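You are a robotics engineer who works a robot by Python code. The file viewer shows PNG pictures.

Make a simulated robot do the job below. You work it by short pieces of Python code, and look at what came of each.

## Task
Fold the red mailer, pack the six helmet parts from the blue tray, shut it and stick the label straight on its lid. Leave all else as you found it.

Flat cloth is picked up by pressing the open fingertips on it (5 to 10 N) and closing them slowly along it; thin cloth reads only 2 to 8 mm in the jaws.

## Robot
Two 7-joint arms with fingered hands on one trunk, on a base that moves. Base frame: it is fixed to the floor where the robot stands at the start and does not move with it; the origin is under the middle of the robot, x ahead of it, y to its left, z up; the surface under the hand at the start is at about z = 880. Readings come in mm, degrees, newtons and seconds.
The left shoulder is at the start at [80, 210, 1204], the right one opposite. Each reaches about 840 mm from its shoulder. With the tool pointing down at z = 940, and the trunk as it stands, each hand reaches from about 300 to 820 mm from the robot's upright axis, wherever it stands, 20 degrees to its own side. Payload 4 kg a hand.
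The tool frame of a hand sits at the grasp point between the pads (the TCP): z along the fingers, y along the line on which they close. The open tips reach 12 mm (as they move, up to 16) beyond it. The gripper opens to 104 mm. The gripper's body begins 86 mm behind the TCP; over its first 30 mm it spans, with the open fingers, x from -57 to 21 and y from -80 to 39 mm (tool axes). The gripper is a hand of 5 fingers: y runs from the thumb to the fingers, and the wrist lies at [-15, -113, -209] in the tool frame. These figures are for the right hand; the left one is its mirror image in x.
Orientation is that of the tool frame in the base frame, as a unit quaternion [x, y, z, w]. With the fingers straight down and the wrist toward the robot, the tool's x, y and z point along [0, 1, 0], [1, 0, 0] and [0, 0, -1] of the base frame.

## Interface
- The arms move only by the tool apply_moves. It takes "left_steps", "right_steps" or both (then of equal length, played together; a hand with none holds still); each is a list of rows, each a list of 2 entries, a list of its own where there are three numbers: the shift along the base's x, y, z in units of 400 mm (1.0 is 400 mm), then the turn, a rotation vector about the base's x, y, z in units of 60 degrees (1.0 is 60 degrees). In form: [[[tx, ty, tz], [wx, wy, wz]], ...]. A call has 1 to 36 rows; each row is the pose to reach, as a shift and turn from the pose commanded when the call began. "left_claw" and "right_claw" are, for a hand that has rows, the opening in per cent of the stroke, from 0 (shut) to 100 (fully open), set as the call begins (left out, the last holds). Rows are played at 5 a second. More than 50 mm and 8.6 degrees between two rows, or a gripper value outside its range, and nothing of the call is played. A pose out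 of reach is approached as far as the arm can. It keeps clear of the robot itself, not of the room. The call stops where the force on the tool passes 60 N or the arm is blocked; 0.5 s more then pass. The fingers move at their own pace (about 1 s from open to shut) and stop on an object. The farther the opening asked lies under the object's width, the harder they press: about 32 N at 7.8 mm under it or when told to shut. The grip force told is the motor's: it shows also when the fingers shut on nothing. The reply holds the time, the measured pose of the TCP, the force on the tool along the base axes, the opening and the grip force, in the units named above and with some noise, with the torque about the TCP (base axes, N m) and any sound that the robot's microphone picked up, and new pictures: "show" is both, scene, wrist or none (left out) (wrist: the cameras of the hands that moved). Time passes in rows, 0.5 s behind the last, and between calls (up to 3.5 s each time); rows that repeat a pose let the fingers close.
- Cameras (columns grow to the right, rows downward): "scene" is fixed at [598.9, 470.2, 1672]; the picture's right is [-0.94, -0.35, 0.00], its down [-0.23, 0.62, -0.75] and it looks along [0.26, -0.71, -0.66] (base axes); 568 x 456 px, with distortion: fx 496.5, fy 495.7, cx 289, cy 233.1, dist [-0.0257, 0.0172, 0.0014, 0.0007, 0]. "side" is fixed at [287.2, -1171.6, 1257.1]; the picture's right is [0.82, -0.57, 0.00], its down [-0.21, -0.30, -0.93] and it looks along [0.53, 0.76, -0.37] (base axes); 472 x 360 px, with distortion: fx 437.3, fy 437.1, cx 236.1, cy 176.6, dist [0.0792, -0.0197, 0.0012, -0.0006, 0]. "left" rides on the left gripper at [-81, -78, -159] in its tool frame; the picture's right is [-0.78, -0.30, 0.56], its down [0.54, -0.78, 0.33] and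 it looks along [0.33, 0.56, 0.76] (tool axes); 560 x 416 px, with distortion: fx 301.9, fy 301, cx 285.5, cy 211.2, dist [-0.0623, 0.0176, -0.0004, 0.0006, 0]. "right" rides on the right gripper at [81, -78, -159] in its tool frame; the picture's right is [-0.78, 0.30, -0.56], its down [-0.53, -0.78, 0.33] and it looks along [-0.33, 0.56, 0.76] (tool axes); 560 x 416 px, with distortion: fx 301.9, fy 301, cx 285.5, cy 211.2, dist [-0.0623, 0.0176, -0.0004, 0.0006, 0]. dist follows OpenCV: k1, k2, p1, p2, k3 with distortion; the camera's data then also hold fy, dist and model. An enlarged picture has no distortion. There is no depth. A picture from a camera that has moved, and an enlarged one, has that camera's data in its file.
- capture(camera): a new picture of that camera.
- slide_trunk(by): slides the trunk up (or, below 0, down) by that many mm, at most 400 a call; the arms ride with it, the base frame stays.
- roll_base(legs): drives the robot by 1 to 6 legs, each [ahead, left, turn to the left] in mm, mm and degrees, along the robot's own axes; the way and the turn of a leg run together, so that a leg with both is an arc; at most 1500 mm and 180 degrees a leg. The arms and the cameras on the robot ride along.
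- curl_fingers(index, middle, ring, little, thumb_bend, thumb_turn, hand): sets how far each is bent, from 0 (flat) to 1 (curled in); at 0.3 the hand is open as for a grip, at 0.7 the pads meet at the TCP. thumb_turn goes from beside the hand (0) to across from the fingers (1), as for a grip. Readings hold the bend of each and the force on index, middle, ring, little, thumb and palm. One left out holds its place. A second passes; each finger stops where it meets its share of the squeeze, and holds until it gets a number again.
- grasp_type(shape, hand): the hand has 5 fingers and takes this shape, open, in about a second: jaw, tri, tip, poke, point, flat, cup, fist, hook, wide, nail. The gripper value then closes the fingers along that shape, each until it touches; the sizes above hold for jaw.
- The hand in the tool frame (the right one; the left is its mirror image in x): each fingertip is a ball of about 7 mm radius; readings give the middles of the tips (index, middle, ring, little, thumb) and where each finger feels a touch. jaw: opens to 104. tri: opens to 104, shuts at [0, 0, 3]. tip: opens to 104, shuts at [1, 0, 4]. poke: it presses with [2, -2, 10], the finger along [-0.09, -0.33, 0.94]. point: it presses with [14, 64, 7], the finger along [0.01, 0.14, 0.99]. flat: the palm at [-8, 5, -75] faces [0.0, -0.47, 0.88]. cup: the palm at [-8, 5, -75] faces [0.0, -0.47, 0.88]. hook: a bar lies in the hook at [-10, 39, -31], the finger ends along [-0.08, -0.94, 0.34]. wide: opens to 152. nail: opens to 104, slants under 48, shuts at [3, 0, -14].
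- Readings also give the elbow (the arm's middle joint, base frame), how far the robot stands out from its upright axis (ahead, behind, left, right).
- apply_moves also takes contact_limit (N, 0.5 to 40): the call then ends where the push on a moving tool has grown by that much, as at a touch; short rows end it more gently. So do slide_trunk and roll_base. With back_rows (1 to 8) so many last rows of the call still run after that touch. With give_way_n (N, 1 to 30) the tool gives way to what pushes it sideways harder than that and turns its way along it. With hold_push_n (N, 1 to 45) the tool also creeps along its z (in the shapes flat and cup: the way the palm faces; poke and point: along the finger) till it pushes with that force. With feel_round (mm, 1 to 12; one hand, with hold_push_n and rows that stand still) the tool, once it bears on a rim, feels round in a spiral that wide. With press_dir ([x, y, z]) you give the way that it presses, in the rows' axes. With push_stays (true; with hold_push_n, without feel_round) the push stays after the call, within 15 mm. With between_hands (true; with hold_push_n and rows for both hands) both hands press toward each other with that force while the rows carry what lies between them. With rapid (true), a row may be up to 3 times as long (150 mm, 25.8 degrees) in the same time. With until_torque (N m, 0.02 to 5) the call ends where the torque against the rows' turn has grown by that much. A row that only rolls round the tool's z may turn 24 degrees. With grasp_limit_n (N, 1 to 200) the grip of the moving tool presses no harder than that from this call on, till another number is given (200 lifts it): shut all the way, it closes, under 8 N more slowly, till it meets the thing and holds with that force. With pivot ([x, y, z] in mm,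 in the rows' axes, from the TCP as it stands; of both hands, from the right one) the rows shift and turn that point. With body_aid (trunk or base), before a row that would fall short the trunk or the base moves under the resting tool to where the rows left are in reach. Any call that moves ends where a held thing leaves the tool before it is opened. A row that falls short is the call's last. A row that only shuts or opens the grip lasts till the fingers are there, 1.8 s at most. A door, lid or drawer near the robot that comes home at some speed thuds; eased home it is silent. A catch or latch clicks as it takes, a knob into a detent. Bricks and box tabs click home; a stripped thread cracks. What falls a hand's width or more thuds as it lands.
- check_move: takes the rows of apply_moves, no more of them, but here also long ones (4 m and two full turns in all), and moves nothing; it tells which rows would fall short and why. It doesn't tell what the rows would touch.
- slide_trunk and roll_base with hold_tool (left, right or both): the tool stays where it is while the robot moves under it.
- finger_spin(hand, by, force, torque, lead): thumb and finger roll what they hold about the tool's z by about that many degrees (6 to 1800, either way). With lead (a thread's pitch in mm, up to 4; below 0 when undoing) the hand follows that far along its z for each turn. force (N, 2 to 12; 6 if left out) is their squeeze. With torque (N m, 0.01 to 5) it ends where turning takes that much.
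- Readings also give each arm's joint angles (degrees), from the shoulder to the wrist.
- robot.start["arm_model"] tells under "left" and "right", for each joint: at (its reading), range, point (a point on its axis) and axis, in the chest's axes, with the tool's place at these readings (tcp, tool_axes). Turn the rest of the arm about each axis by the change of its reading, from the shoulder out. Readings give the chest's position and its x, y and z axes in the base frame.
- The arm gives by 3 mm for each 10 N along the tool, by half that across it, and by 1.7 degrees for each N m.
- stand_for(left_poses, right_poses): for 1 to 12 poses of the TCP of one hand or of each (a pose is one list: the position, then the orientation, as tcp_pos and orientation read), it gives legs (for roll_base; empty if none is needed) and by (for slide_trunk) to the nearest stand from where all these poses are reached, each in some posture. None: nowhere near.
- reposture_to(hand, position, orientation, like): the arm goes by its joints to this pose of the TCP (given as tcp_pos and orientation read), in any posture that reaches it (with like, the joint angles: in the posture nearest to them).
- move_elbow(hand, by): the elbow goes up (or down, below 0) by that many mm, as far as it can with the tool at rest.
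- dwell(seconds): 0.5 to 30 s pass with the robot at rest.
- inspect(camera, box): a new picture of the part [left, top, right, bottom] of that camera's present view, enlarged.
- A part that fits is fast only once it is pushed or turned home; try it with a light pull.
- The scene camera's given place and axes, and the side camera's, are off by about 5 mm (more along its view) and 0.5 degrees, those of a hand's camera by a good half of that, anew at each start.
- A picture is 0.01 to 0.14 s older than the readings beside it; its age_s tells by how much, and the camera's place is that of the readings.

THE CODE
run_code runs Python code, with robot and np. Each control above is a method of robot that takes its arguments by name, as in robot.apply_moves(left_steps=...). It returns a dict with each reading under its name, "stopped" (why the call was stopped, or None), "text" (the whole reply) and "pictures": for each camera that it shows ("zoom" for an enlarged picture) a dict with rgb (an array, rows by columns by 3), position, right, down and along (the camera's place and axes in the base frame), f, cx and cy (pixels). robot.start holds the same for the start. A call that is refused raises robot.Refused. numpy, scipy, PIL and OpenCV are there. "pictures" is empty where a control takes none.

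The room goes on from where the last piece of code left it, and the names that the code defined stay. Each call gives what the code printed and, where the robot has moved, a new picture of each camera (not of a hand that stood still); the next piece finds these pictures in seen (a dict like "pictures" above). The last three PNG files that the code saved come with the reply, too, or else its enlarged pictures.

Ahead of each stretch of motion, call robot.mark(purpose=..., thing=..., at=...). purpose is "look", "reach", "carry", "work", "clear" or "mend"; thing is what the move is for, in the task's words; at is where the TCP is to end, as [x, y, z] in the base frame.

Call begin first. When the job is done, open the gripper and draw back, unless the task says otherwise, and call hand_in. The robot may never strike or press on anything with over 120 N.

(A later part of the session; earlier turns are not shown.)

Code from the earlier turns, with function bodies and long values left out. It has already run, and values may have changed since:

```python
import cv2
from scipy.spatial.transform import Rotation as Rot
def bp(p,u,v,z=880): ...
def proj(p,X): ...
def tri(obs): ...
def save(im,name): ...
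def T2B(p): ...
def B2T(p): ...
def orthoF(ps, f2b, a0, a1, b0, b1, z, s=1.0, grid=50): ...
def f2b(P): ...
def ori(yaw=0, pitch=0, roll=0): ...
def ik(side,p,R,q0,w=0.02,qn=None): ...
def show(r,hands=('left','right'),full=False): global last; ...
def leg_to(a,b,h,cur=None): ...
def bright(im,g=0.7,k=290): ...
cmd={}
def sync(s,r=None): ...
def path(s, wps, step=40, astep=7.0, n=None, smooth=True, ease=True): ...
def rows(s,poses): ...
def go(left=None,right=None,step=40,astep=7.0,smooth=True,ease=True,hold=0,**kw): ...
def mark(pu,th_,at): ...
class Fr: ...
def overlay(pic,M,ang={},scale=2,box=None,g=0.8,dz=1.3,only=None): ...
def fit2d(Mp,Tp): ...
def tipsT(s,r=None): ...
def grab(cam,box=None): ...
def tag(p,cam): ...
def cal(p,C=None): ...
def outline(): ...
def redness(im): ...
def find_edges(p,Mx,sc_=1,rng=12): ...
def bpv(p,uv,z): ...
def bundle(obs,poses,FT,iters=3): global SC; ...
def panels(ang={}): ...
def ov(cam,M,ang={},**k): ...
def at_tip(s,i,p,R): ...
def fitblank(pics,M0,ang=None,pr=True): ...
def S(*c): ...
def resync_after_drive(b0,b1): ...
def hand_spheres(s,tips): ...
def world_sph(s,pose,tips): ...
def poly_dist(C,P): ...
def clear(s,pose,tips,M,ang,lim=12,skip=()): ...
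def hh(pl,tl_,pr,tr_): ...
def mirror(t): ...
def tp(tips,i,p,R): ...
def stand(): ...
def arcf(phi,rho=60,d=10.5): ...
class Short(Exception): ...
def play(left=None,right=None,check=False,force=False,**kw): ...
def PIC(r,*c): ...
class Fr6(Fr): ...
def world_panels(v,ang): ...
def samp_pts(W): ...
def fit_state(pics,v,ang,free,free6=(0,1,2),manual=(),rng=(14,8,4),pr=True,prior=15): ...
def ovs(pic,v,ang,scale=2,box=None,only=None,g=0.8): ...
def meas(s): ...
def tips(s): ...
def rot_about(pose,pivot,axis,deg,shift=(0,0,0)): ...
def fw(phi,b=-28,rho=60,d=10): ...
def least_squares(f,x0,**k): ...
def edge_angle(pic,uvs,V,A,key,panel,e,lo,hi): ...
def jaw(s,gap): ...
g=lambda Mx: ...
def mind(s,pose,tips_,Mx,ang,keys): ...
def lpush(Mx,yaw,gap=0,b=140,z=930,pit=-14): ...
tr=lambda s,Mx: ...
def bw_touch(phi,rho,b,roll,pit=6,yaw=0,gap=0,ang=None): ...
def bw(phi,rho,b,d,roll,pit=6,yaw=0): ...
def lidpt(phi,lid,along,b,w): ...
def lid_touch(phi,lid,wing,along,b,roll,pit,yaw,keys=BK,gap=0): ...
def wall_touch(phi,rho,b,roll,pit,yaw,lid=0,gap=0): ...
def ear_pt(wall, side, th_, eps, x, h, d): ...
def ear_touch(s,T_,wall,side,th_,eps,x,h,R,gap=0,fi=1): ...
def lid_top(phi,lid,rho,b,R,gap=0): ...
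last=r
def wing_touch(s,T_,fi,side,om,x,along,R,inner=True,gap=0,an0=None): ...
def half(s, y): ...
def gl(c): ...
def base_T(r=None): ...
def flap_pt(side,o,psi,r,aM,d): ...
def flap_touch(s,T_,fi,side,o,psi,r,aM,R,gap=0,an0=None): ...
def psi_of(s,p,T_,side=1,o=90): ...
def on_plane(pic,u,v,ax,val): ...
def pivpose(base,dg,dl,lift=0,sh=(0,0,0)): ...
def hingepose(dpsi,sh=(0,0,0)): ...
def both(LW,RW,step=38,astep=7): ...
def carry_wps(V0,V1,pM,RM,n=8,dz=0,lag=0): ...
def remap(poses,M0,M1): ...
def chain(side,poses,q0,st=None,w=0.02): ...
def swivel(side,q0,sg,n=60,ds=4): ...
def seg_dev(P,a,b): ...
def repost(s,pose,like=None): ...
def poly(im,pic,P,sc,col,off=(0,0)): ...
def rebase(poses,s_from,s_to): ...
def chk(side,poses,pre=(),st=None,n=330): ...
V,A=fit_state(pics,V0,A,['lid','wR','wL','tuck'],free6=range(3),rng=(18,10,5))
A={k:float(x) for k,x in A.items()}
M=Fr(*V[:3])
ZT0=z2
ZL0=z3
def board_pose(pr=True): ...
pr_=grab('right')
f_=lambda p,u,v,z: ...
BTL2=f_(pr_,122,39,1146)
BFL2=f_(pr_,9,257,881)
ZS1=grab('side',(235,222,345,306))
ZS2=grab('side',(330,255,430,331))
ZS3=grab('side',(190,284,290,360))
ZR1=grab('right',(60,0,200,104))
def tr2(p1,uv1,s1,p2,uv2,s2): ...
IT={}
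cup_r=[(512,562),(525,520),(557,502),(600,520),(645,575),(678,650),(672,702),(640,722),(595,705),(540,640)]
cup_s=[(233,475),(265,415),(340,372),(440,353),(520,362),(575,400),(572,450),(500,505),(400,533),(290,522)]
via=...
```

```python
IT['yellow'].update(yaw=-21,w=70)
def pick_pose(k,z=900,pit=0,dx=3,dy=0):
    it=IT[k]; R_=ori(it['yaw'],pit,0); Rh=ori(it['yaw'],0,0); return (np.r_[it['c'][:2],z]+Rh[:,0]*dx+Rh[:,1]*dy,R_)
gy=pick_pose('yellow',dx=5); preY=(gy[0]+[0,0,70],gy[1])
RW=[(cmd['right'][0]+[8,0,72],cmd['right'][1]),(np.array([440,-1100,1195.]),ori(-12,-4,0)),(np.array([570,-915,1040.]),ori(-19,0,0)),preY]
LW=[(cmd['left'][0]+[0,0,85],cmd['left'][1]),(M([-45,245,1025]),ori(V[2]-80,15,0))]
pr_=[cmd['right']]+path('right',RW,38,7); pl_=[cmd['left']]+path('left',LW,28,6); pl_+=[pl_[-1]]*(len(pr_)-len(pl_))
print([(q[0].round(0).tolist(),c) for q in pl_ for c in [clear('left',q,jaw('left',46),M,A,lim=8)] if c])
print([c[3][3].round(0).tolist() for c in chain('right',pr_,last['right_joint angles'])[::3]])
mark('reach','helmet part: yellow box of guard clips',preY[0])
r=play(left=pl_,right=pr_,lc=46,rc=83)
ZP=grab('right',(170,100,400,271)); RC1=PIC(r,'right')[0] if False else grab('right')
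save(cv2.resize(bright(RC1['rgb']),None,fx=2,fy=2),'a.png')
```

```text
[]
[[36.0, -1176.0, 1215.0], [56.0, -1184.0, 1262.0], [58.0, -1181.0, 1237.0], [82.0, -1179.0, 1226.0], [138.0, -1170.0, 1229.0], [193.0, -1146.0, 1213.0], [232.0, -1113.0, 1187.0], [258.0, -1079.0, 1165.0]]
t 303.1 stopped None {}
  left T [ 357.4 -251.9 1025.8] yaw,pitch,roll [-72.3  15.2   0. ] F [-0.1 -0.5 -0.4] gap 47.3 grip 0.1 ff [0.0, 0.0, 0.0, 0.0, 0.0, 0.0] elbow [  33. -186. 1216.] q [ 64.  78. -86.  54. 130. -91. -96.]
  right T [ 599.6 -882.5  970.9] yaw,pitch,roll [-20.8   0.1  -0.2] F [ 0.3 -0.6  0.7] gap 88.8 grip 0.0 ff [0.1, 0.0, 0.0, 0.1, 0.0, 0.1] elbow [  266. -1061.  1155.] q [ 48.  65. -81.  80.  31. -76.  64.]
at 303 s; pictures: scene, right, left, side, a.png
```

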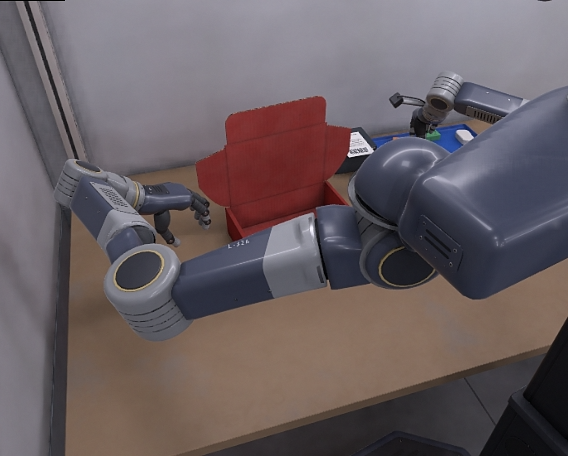

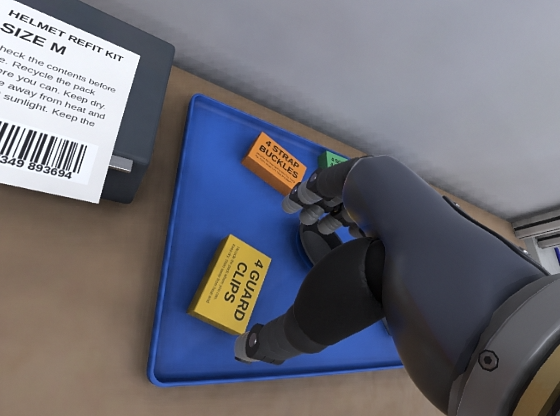

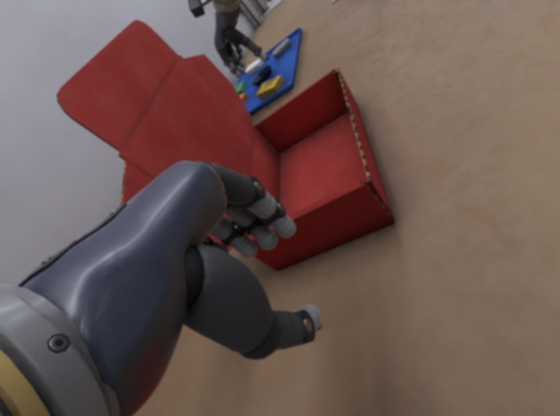

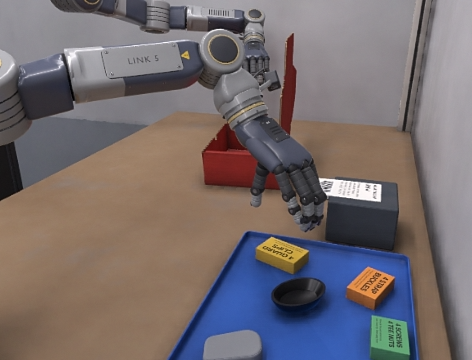

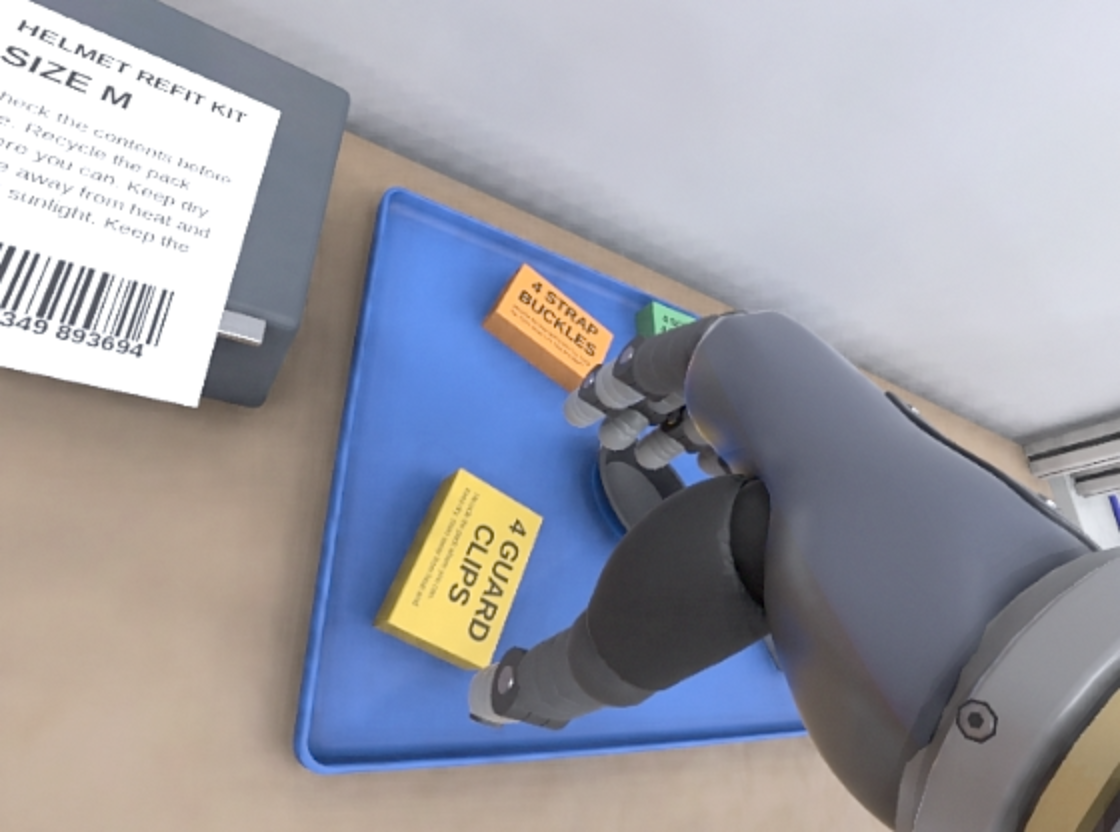

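```python
print([f_(RC1,u/2,v/2,904).tolist() for u,v in ((388,627),(461,468),(543,515))])
print('rim back-left',tr2(RC1,(394,190),2,ZT0,(270,62),2.2),'front-left',tr2(RC1,(301,757),2,ZS1,(78,64),1.5))
for z in (892,896,900):
    print(z,'back rim outer',f_(RC1,500/2,232/2,z),f_(ZT0,650/2.2,258/2.2,z),f_(ZS2,(1290-708)/1.5,300/1.5,z),'| inner top',f_(ZS2,(1278-708)/1.5,300/1.5,z))
ZLab1=grab('right',(0,0,280,208))
```

```text
[[573.5, -853.4, 904.0], [640.5, -878.0, 904.0], [626.0, -919.8, 904.0]]
rim back-left (array([ 780.1, -834.8,  895.7]), np.float64(1.765189935469118)) front-left (array([ 528.1, -831.6,  893.5]), np.float64(2.095583459111676))
892 back rim outer [ 787.4 -895.7  892. ] [ 785.8 -979.6  892. ] [ 786.1 -932.7  892. ] | inner top [ 783.9 -933.4  892. ]
896 back rim outer [ 783.5 -893.8  896. ] [ 782.8 -978.1  896. ] [ 785.3 -938.6  896. ] | inner top [ 783.1 -939.2  896. ]
900 back rim outer [ 779.7 -891.8  900. ] [ 779.7 -976.6  900. ] [ 784.5 -944.4  900. ] | inner top [ 782.4 -945.1  900. ]
at 303 s; pictures: 575_zoom.png
```

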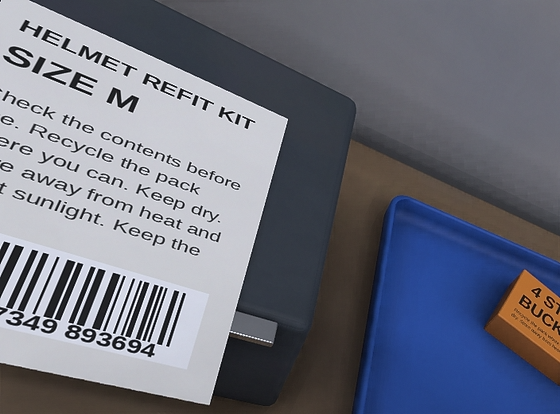

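```python
def box_dist(C,lo,hi): return np.linalg.norm(np.maximum(np.maximum(np.array(lo)-C,C-np.array(hi)),0),axis=1)
def env_clear(s,pose,T_,lim=10):
    C,r_,n=world_sph(s,pose,T_); out=[]
    for nm,lo,hi in (('disp',(655,-803,880),(795,-683,957)),('label',(623,-783,955),(740,-702,962)),('wall',(835,-2000,0),(2000,100,2000))):
        d=box_dist(C,lo,hi)-r_
        if d.min()<lim: out.append('%s-%s %.0f'%(nm,n[d.argmin()],d.min()))
    return out
def audit(s,poses,gap,lim=8,skip=('base','ebL','efL','ebR','efR'),A_=None):
    T_=jaw(s,gap); o=[]
    for q in poses:
        c=[x for x in clear(s,q,T_,M,A_ or A,lim=lim,skip=skip) if not x.startswith('table')]+env_clear(s,q,T_,lim)
        other='left' if s=='right' else 'right'
        if c: o.append((q[0].round(0).tolist(),c))
    return o
def to_box(g,pm_,ry=0,pit=0):
    q=(M(pm_),ori(V[2]+ry,pit,0)); ym=np.degrees(np.arctan2(g[1][1,1],g[1][0,1]))
    return [(g[0]+[-6,0,45],g[1]),(np.array([min(g[0][0]-70,560),g[0][1]*0.5-415,995]),ori(ym*0.7+0.3*(V[2]+ry),0,0)),(M([-25,-205,1015]),ori(ym*0.25+0.75*(V[2]+ry),0,0)),(M([pm_[0]-6,pm_[1]-22,1000]),q[1]),(q[0]+[0,0,48],q[1]),q]
def grip(k,g,lim=14,step=24):
    mark('reach','helmet part: '+k,g[0]); r=go(right=[g],step=step)
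    r=play(right=[cmd['right']]*2,rc=0,grasp_limit_n=lim); print(r['right_touch']); return r
pics=[grab('scene'),grab('left'),grab('side')]
V,A=fit_state(pics,V,A,['lid','wR','wL','tuck'],free6=range(3),rng=(10,5)); A={k:float(x) for k,x in A.items()}; M=Fr(*V[:3])
IT['yellow']['c'][:2]+=[0.5,1]; gy=pick_pose('yellow',dx=5)
CWy=to_box(gy,[0,66,900]); c0=cmd['right']; cmd['right']=gy; print(audit('right',path('right',CWy,20),74)); cmd['right']=c0
print(chk('right',[gy]+CWy))
```

```text
pose [ 433.9 -488.6    7.5    0.5    0.     0. ] {'f': 86.0, 'efL': 90.5, 'efR': 90.0, 'b': 90.0, 'lid': 0.3, 'wL': -5.7, 'tuck': -0.1, 'ebL': 85.0, 'wR': 0.6, 'ebR': 90.0, 'oL': 90.0, 'iL': 180.0, 'oR': 90.0, 'iR': 180.0} [103, 101, 130] med 0.99
[]
every row is in reach
at 303 s; pictures: scene, side
```

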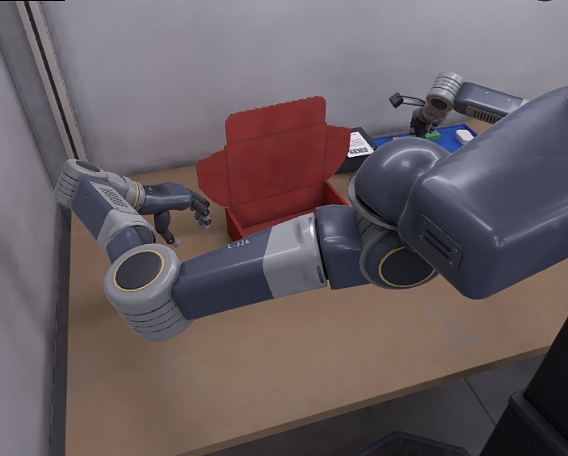

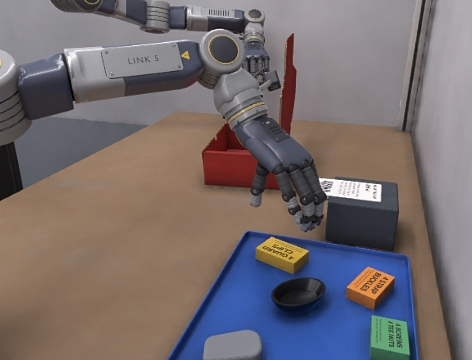

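```python
c0=cmd['right']; cmd['right']=gy; print([hh(cmd['left'],jaw('left',46),q,jaw('right',74)) for q in path('right',CWy,30)[-8:]]); cmd['right']=c0
r=grip('yellow box of guard clips',gy)
print(tipsT('right').round(0))
```

```text
['idx/cam 130', 'idx/cam 110', 'idx/cam 91', 'idx/cam 74', 'idx/cam 62', 'idx/cam 58', 'mid/cam 53', 'mid/cam 51']
t 304.3 stopped None {}
  right T [ 601.1 -881.8  900.9] yaw,pitch,roll [-20.8   0.1  -0.2] F [-0.   0.9 -0.2] gap 88.8 grip 0.0 ff [0.1, 0.1, 0.0, 0.1, 0.0, 0.0] elbow [  261. -1049.  1127.] q [ 47.  59. -86.  73.  25. -67.  66.]
t 306.0 stopped None {}
  right T [ 600.9 -880.8  901.5] yaw,pitch,roll [-20.8   0.1  -0.1] F [0.2 0.1 0.3] gap 71.0 grip 2.3 ff [0.5, 0.0, 0.0, 0.0, 0.5, 0.0] elbow [  261. -1050.  1128.] q [ 47.  59. -86.  73.  25. -67.  66.]
[[5.8, 31.4, 4.0], None, None, None, [0.5, -39.0, 2.4]]
[[ 638. -888.  898.]
 [ 633. -905.  898.]
 [ 627. -921.  902.]
 [ 613. -930.  914.]
 [ 558. -865.  898.]]
at 306 s; pictures: scene, right, side
```

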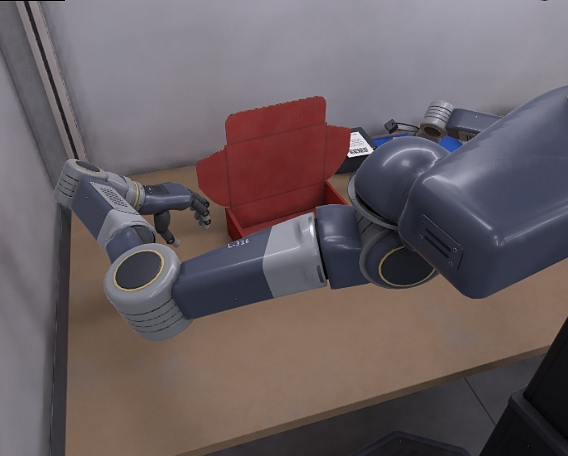

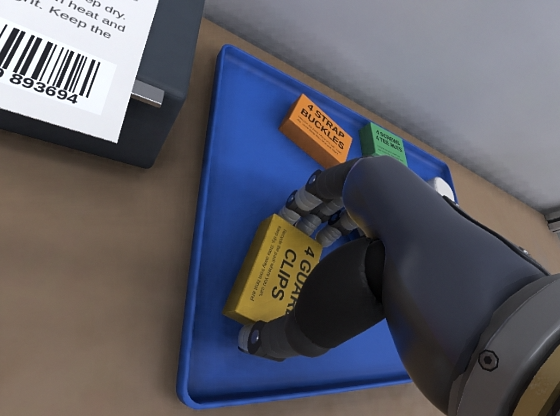

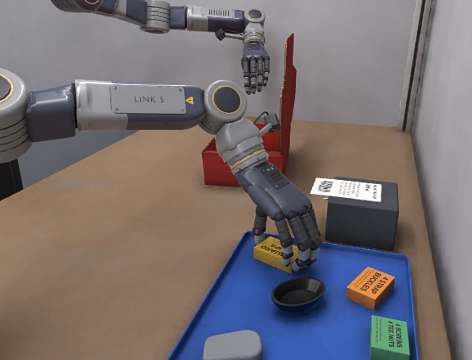

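```python
show(last)
pR=grab('right'); pL=grab('left'); pS=grab('side')
print(pR.keys())
save(pR['rgb'],'a.png') if False else None
```

```text
t 306.0 stopped None {}
  left T [ 357.8 -251.8 1025.6] yaw,pitch,roll [-72.3  15.2   0. ] F [0.1 0.7 0.5] gap 47.3 grip 0.0 ff [0.1, 0.0, 0.1, 0.0, 0.1, 0.1] elbow [  33. -186. 1216.] q [ 64.  78. -86.  53. 129. -91. -96.]
  right T [ 600.9 -880.8  901.5] yaw,pitch,roll [-20.8   0.1  -0.1] F [0.2 0.1 0.3] gap 71.0 grip 2.3 ff [0.5, 0.0, 0.0, 0.0, 0.5, 0.0] elbow [  261. -1050.  1128.] q [ 47.  59. -86.  73.  25. -67.  66.]
dict_keys(['position', 'right', 'down', 'along', 'f', 'cx', 'cy', 'fy', 'dist', 'model', 'age_s', 'rgb', 'cam'])
at 306 s; pictures: none, as the robot has not moved
```

```python
save(cv2.resize(pR['rgb'],None,fx=1.6,fy=1.6),'a.png'); save(cv2.resize(pL['rgb'],None,fx=1.6,fy=1.6),'b.png'); save(cv2.resize(pS['rgb'],None,fx=2,fy=2),'c.png')
print(tipsT('right')); print(last['right_touch'])
```

```text
[[ 637.8 -888.3  898.1]
 [ 633.2 -905.3  898. ]
 [ 626.8 -920.8  901.6]
 [ 613.1 -930.   914.3]
 [ 557.6 -864.9  897.7]]
[[5.8, 31.4, 4.0], None, None, None, [0.5, -39.0, 2.4]]
at 306 s; pictures: a.png, b.png, c.png
```

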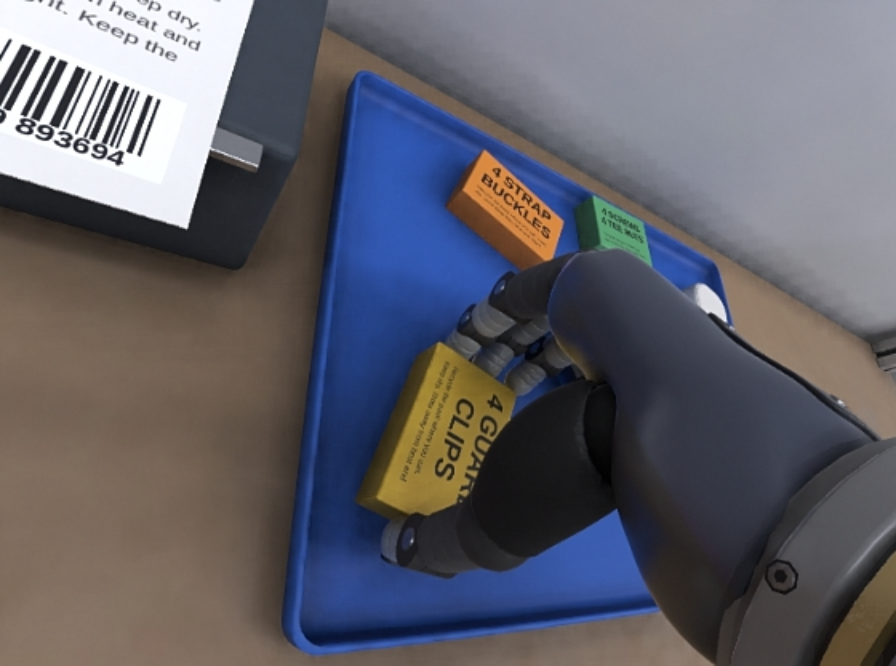

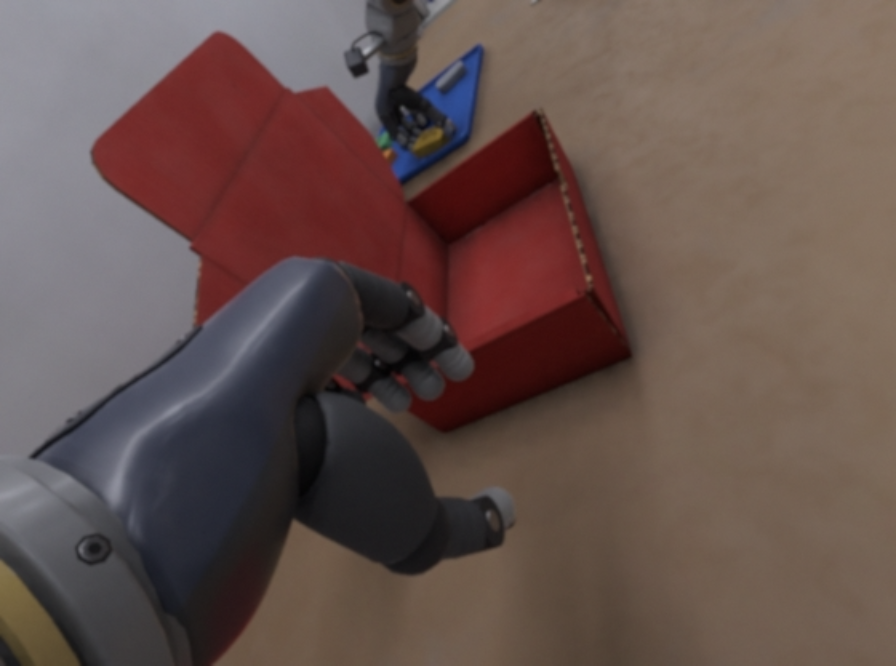

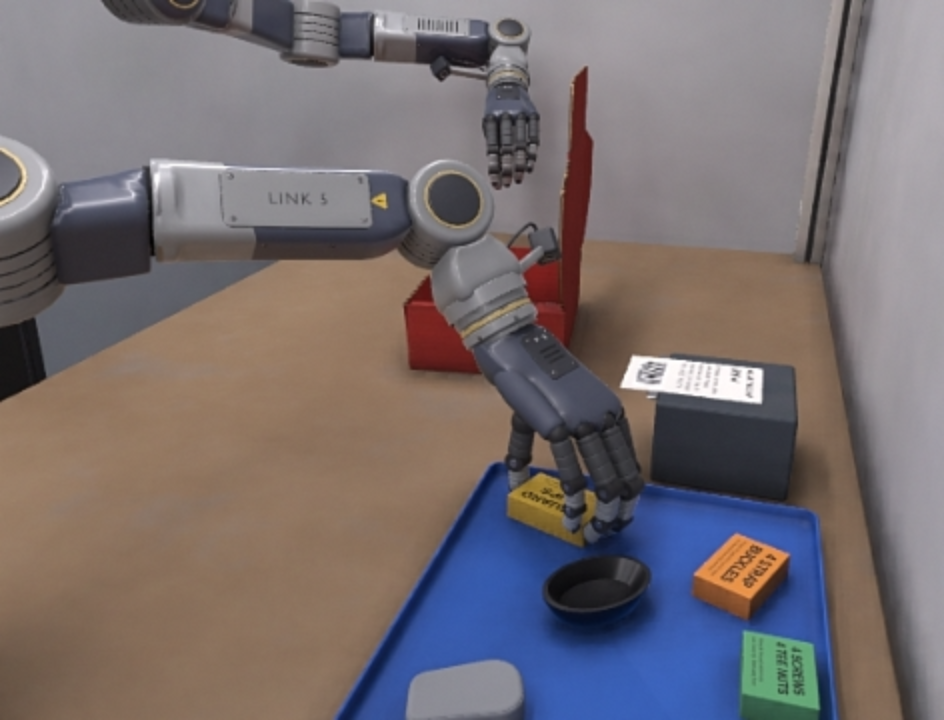

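```python
mark('reach','helmet part: guard clips (yellow box)',cmd['right'][0])
r=play(right=[cmd['right']]*2,rc=0); print(r['right_touch'])
if r['right_grasp_force']>8:
    CWy[-1]=(CWy[-1][0]+[0,0,1.0],CWy[-1][1])
    mark('carry','helmet part: guard clips (yellow box)',CWy[-1][0])
    r=go(right=CWy[:-1],step=36); print(r['right_touch'])
```

```text
t 306.8 stopped None {}
  right T [ 600.9 -880.8  901.5] yaw,pitch,roll [-20.8   0.1  -0.1] F [ 0.4 -0.7  1. ] gap 65.0 grip 13.5 ff [7.2, 4.2, 1.4, 0.1, 12.6, 0.0] elbow [  261. -1050.  1128.] q [ 47.  59. -86.  73.  25. -67.  66.]
[[5.9, 31.7, 4.1], [-11.4, 31.6, 3.6], [-27.4, 31.9, 0.1], None, [0.0, -37.9, 3.0]]
t 312.6 stopped None {}
  right T [ 424.6 -424.5  944.9] yaw,pitch,roll [ 7.1 -0.2  0.3] F [-0.7 -0.7  0. ] gap 64.3 grip 14.1 ff [6.9, 3.8, 1.9, 0.0, 12.8, 0.1] elbow [ 307. -757. 1162.] q [-20.  67. -77.  56.  28. -80.  83.]
[[6.0, 32.4, 3.8], [-10.4, 31.9, 3.8], [-26.9, 31.8, 0.3], None, [-0.1, -37.0, 2.6]]
at 313 s; pictures: scene, right, side
```

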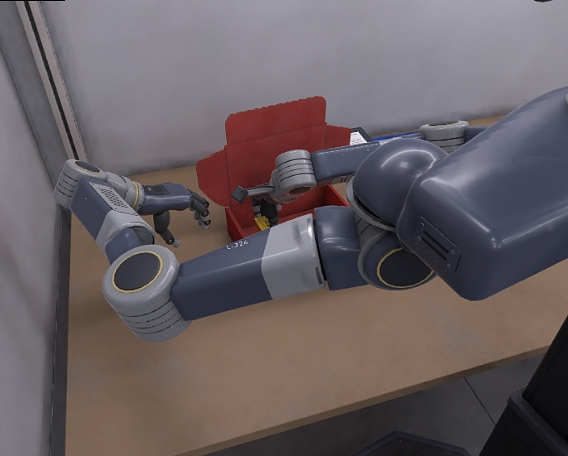

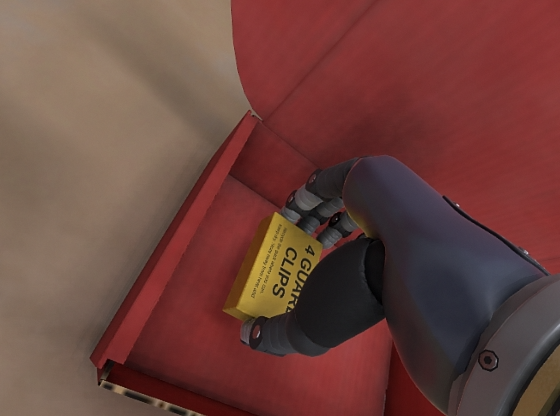

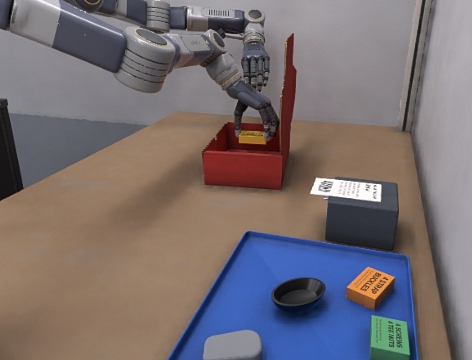

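```python
q=CWy[-1]
r=go(right=[(q[0]+[0,0,0.5],q[1])],step=18)
print(r['right_touch'])
print(audit('right',[cmd['right']],80,lim=12))
```

```text
t 313.9 stopped None {}
  right T [ 425.  -422.   901.5] yaw,pitch,roll [7.2 0.3 0. ] F [ 0.5  0.3 -0.1] gap 64.3 grip 13.5 ff [7.0, 4.0, 1.9, 0.0, 12.9, 0.0] elbow [ 294. -753. 1148.] q [-22.  64. -80.  51.  26. -75.  85.]
[[5.7, 32.5, 3.7], [-11.2, 32.0, 4.5], [-27.4, 31.0, -0.9], None, [-0.5, -36.8, 2.6]]
[]
at 314 s; pictures: scene, right, side
```

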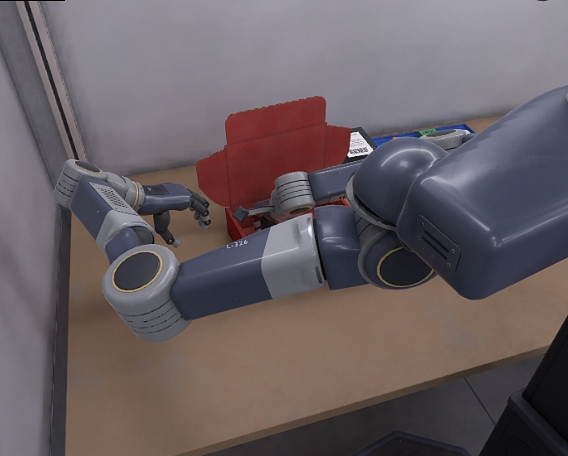

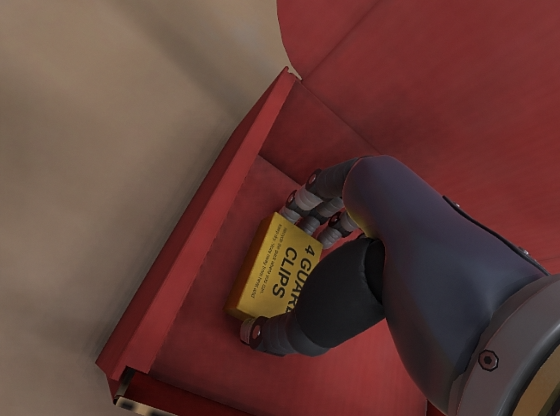

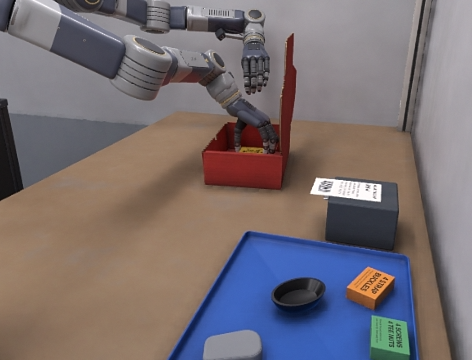

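```python
def from_box(g,above=62):
    p,R=cmd['right']; pm_=M.inv(p).ravel(); ym=np.degrees(np.arctan2(g[1][1,1],g[1][0,1])); y0=np.degrees(np.arctan2(R[1,1],R[0,1]))
    return [(p+[0,0,45],R),(M([pm_[0]-6,pm_[1]-22,1000]),R),(M([-25,-205,1012]),ori(ym*0.25+0.75*y0,0,0)),(np.array([min(g[0][0]-70,560),g[0][1]*0.5-415,995]),ori(ym*0.7+0.3*y0,0,0)),(g[0]+[-8,0,above],g[1])]
gO=pick_pose('orange',z=899.5,dx=3,dy=-4); print(gO[0])
W=from_box(gO); P_=path('right',W,36); print(audit('right',P_,77,lim=10)); print(len(P_))
P_=[cmd['right']]+P_
print(chk('right',P_))
```

```text
[ 728.9 -925.7  899.5]
[]
27
every row is in reach
at 314 s; pictures: scene, side
```

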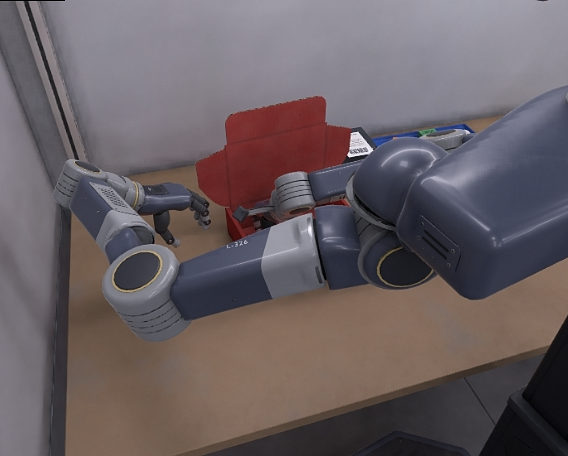

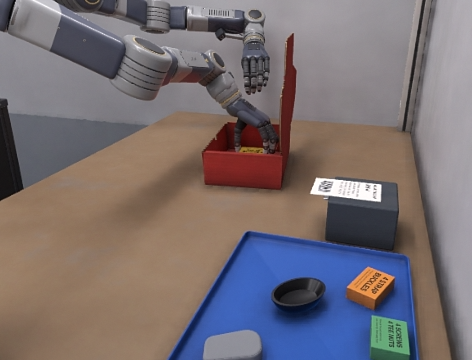

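```python
mark('clear','helmet part: guard clips (yellow box)',W[0][0])
r=play(right=[cmd['right']]+P_[:7],rc=75,show='none') if False else None
mark('reach','helmet part: strap buckles (orange box)',gO[0])
r=play(right=[cmd['right']]+P_,rc=75)
pR=PIC(r,'right')[0]
def ovp(p,pts,name='a.png',k=1.8,col=(0,255,255)):
    im=cv2.resize(p['rgb'],None,fx=k,fy=k,interpolation=cv2.INTER_CUBIC).copy()
    uv=proj(cal(p),T2B(np.array(pts,float)))
    for u,v in uv: cv2.circle(im,(int((u+.5)*k),int((v+.5)*k)),3,col,-1)
    save(im,name); return uv
def rect(c,la,lb,ang,z=None):
    R_=Rot.from_euler('z',ang,degrees=True).as_matrix(); c=np.array(c,float)
    return [c+R_@[sa*la/2,sb*lb/2,0] for sa,sb in((1,1),(1,-1),(-1,-1),(-1,1))]
o=IT['orange']; g_=IT['green']
ovp(pR,rect(o['c'],o['la'],o['lb'],o['ang'])+rect(g_['c'],g_['la'],g_['lb'],g_['ang'])+[IT[k]['c'] for k in('cup','white','grey')])
save(cv2.resize(grab('left')['rgb'],None,fx=1.6,fy=1.6),'b.png')
```

```text
t 321.6 stopped None {}
  right T [ 720.5 -926.8  961.1] yaw,pitch,roll [-22.7   0.    0.1] F [0.2 0.2 0. ] gap 78.1 grip 0.1 ff [0.0, 0.1, 0.0, 0.0, 0.1, 0.0] elbow [ 323. -999. 1185.] q [ 31.  72. -73.  38.  40. -58.  47.]
at 322 s; pictures: scene, right, side, a.png, b.png
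```

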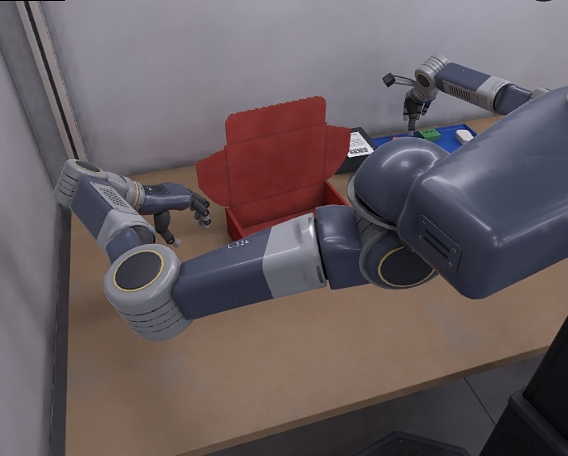

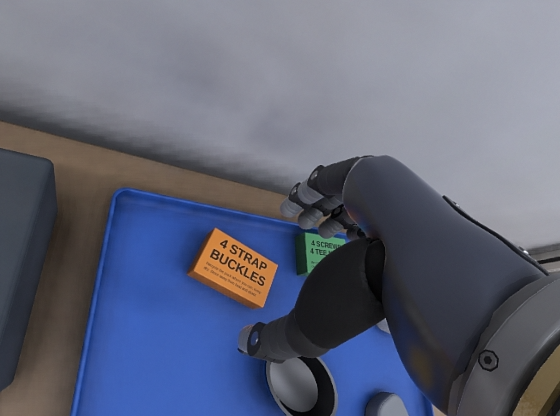

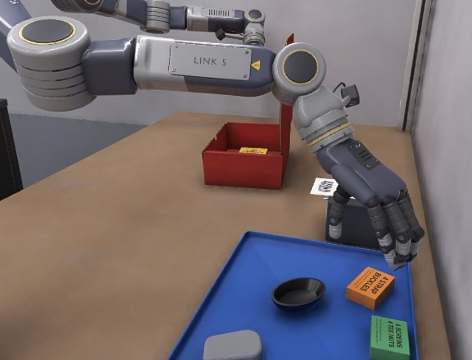

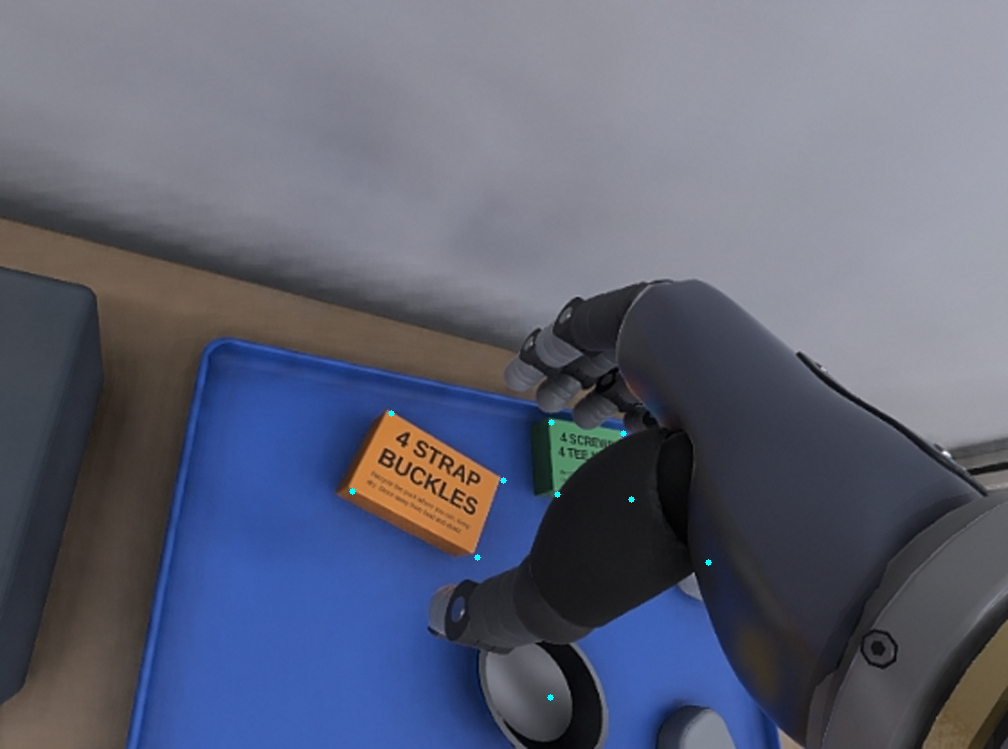

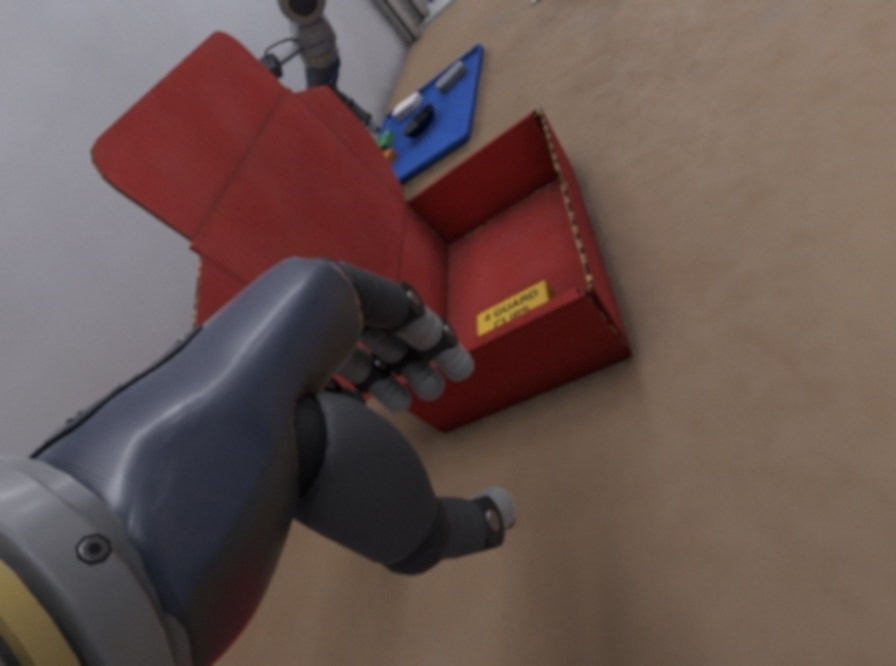

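```python
def grip2(k,g,claw,lim=14,step=22,via=None,n=3):
    mark('reach','helmet part: '+k,g[0]); r=go(right=(via or [])+[g],step=step,rc=claw)
    if r['stopped'] or np.linalg.norm(r['right_ft_force'])>4: print('touched on the way'); return r
    r=play(right=[cmd['right']]*n,rc=0,grasp_limit_n=lim); print(r['right_touch']); return r
r=grip2('strap buckles (orange box)',gO,54,via=[(gO[0]+[-1,0,25],gO[1])])
print(tipsT('right'))
CWo=to_box(gO,[0,5,898.8]); print(audit('right',path('right',CWo,36),40,lim=10)); print(chk('right',path('right',CWo,36)))
```

```text
t 323.3 stopped None {}
  right T [ 730.4 -925.9  899.2] yaw,pitch,roll [-22.7   0.    0.1] F [ 0.4 -0.7  0.4] gap 57.7 grip 0.1 ff [0.1, 0.1, 0.0, 0.0, 0.0, 0.1] elbow [ 327. -968. 1172.] q [ 25.  69. -74.  24.  41. -47.  46.]
t 325.2 stopped None {}
  right T [ 730.2 -925.7  899.6] yaw,pitch,roll [-22.7   0.    0.1] F [1.2 0.4 0. ] gap 33.0 grip 14.3 ff [7.8, 3.4, 2.4, 0.0, 13.7, 0.0] elbow [ 327. -968. 1172.] q [ 25.  69. -74.  24.  41. -47.  46.]
[[6.1, 18.9, 3.9], [-11.1, 17.7, 4.2], [-27.7, 17.2, 0.2], None, [0.4, -21.7, 2.8]]
[[ 753.5 -928.8  896. ]
 [ 747.5 -945.   895.2]
 [ 739.8 -959.   899.8]
 [ 731.7 -972.5  911.6]
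 [ 705.9 -915.5  896.6]]
[]
every row is in reach
at 325 s; pictures: scene, right, side
```

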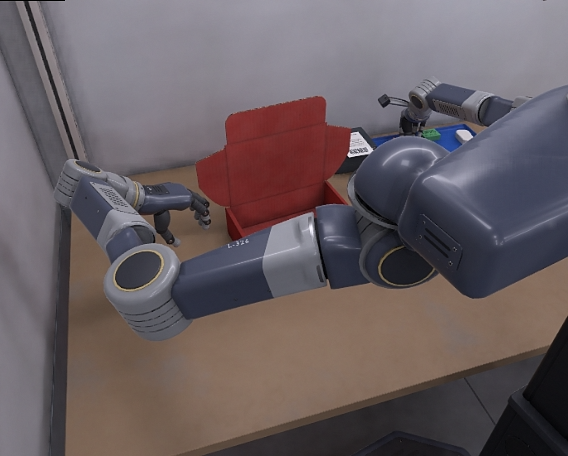

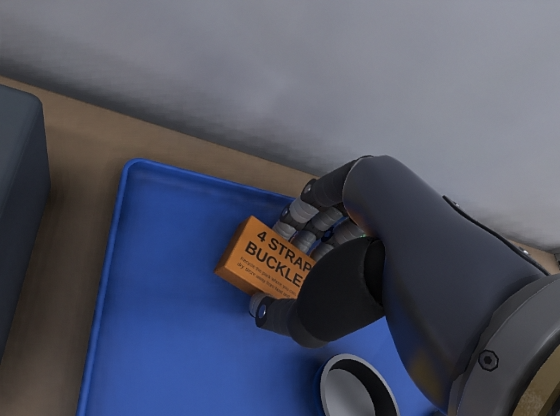

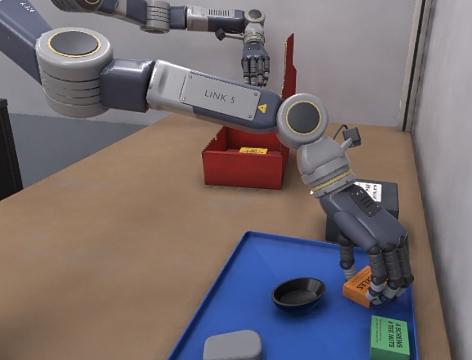

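```python
CWo=to_box(gO,[0,3,899.3])
mark('carry','helmet part: strap buckles (orange box)',CWo[-1][0])
P_=path('right',CWo[:-1],36); 
r=play(right=P_[:-1]+[(CWo[-1][0]+[0,0,h],CWo[-1][1]) for h in (48,28,13,4,0)]); print(r['right_touch'])
save(cv2.resize(grab('left')['rgb'],None,fx=1.6,fy=1.6),'b.png')
```

```text
t 332.0 stopped None {}
  right T [ 432.6 -487.9  899.8] yaw,pitch,roll [ 7.2 -0.  -0.1] F [-0.4 -0.5 -0.4] gap 32.8 grip 14.3 ff [7.4, 3.4, 2.4, 0.0, 13.3, 0.0] elbow [ 315. -818. 1132.] q [ -8.  60. -83.  67.  23. -78.  84.]
[[6.4, 17.4, 4.2], [-10.6, 17.4, 3.9], [-26.6, 16.0, -0.2], None, [-0.3, -21.0, 3.4]]
at 332 s; pictures: scene, right, side, b.png
```

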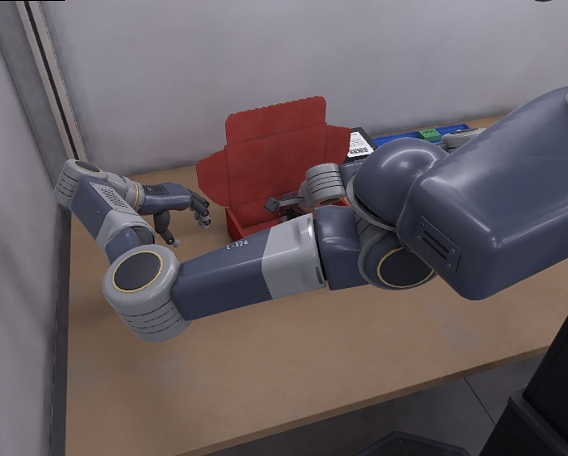

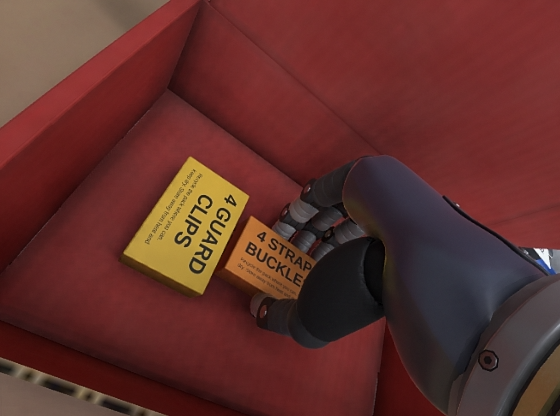

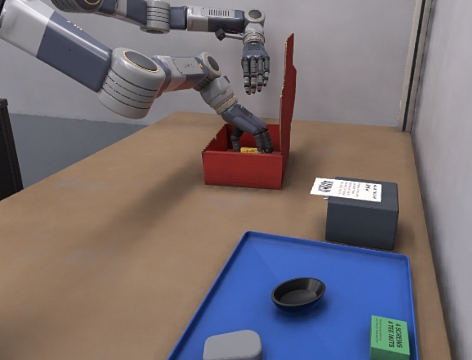

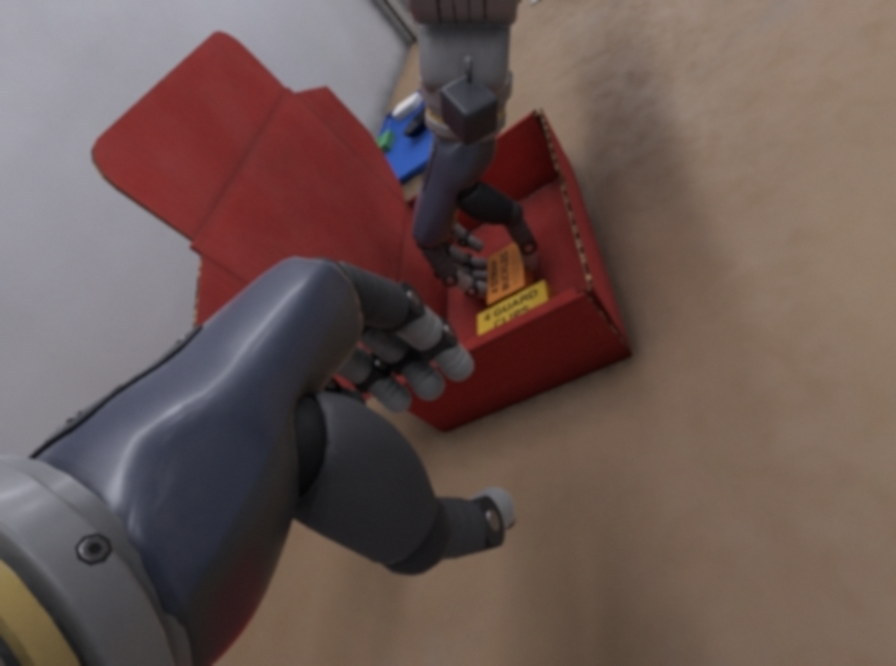

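```python
T56=jaw('right',58)
def by_tip(tip,R_,T_=T56,i=1): return (np.array(tip,float)-R_@T_[i],R_)
yb=-1024-11  # middle finger b
GW=[by_tip([782,yb,955],ori(0,8,0)),by_tip([785,yb,920],ori(0,8,0)),by_tip([785,yb,903],ori(0,8,0)),by_tip([774,yb,901.5],ori(0,6.5,0)),by_tip([765,yb,896],ori(0,4,0))]
for q in GW: print(q[0].round(1),(q[0]+T56@q[1].T)[[0,1,2,4]][:,[0,2]].round(1).tolist())
W=from_box(GW[0],above=0); W[-1]=GW[0]
P_=path('right',W,36); print(audit('right',P_,58,lim=10),len(P_))
print(chk('right',P_+GW[1:]))
```

```text
[  745.2 -1024.    957.7] [[781.6, 955.4], [782.0, 955.0], [781.9, 958.9], [709.8, 946.4]]
[  748.2 -1024.    922.7] [[784.6, 920.4], [785.0, 920.0], [784.9, 923.9], [712.8, 911.4]]
[  748.2 -1024.    905.7] [[784.6, 903.4], [785.0, 903.0], [784.9, 906.9], [712.8, 894.4]]
[  737.3 -1024.    905.1] [[773.6, 901.9], [774.0, 901.5], [774.0, 905.4], [701.6, 894.8]]
[  728.5 -1024.    901.2] [[764.6, 896.4], [765.0, 896.0], [765.2, 899.9], [692.4, 892.5]]
[] 28
every row is in reach
at 332 s; pictures: scene, side
```

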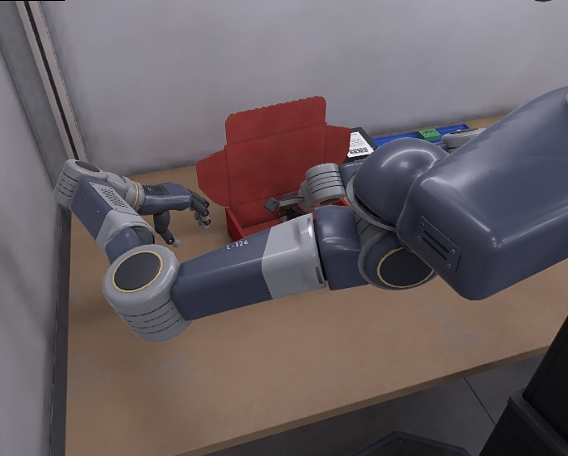

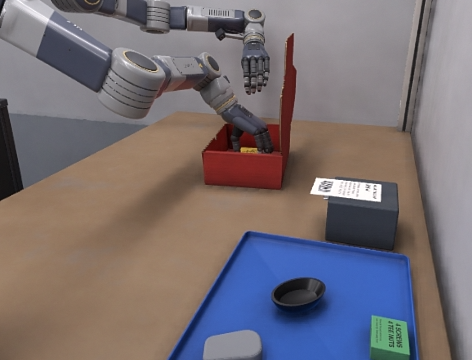

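```python
mark('reach','helmet part: screws and tee nuts (green box)',GW[-1][0])
r=play(right=[cmd['right']]*2+P_,rc=55)
pR=PIC(r,'right')[0]
ovp(pR,rect(g_['c'],g_['la'],g_['lb'],g_['ang'])+[IT[k]['c'] for k in('cup','white','grey')]+[(782,b_,894) for b_ in(-900,-950,-1000)])
print(tipsT('right'))
z=grab('side',[330,270,470,360]); save(z['rgb'],'b.png')
```

```text
t 340.3 stopped None {}
  right T [  745.9 -1023.5   958.1] yaw,pitch,roll [-0.2  8.1  0.4] F [-0.5 -0.8  0.7] gap 56.9 grip 0.0 ff [0.0, 0.0, 0.1, 0.1, 0.0, 0.1] elbow [  300. -1039.  1183.] q [ 40.  72. -70.  26.  70. -37.  -7.]
[[  781.4 -1017.8   959.4]
 [  782.2 -1035.2   959.3]
 [  781.1 -1051.9   962.9]
 [  781.5 -1066.4   974.9]
 [  709.7 -1022.8   950.6]]
at 340 s; pictures: scene, right, side, a.png, b.png
```

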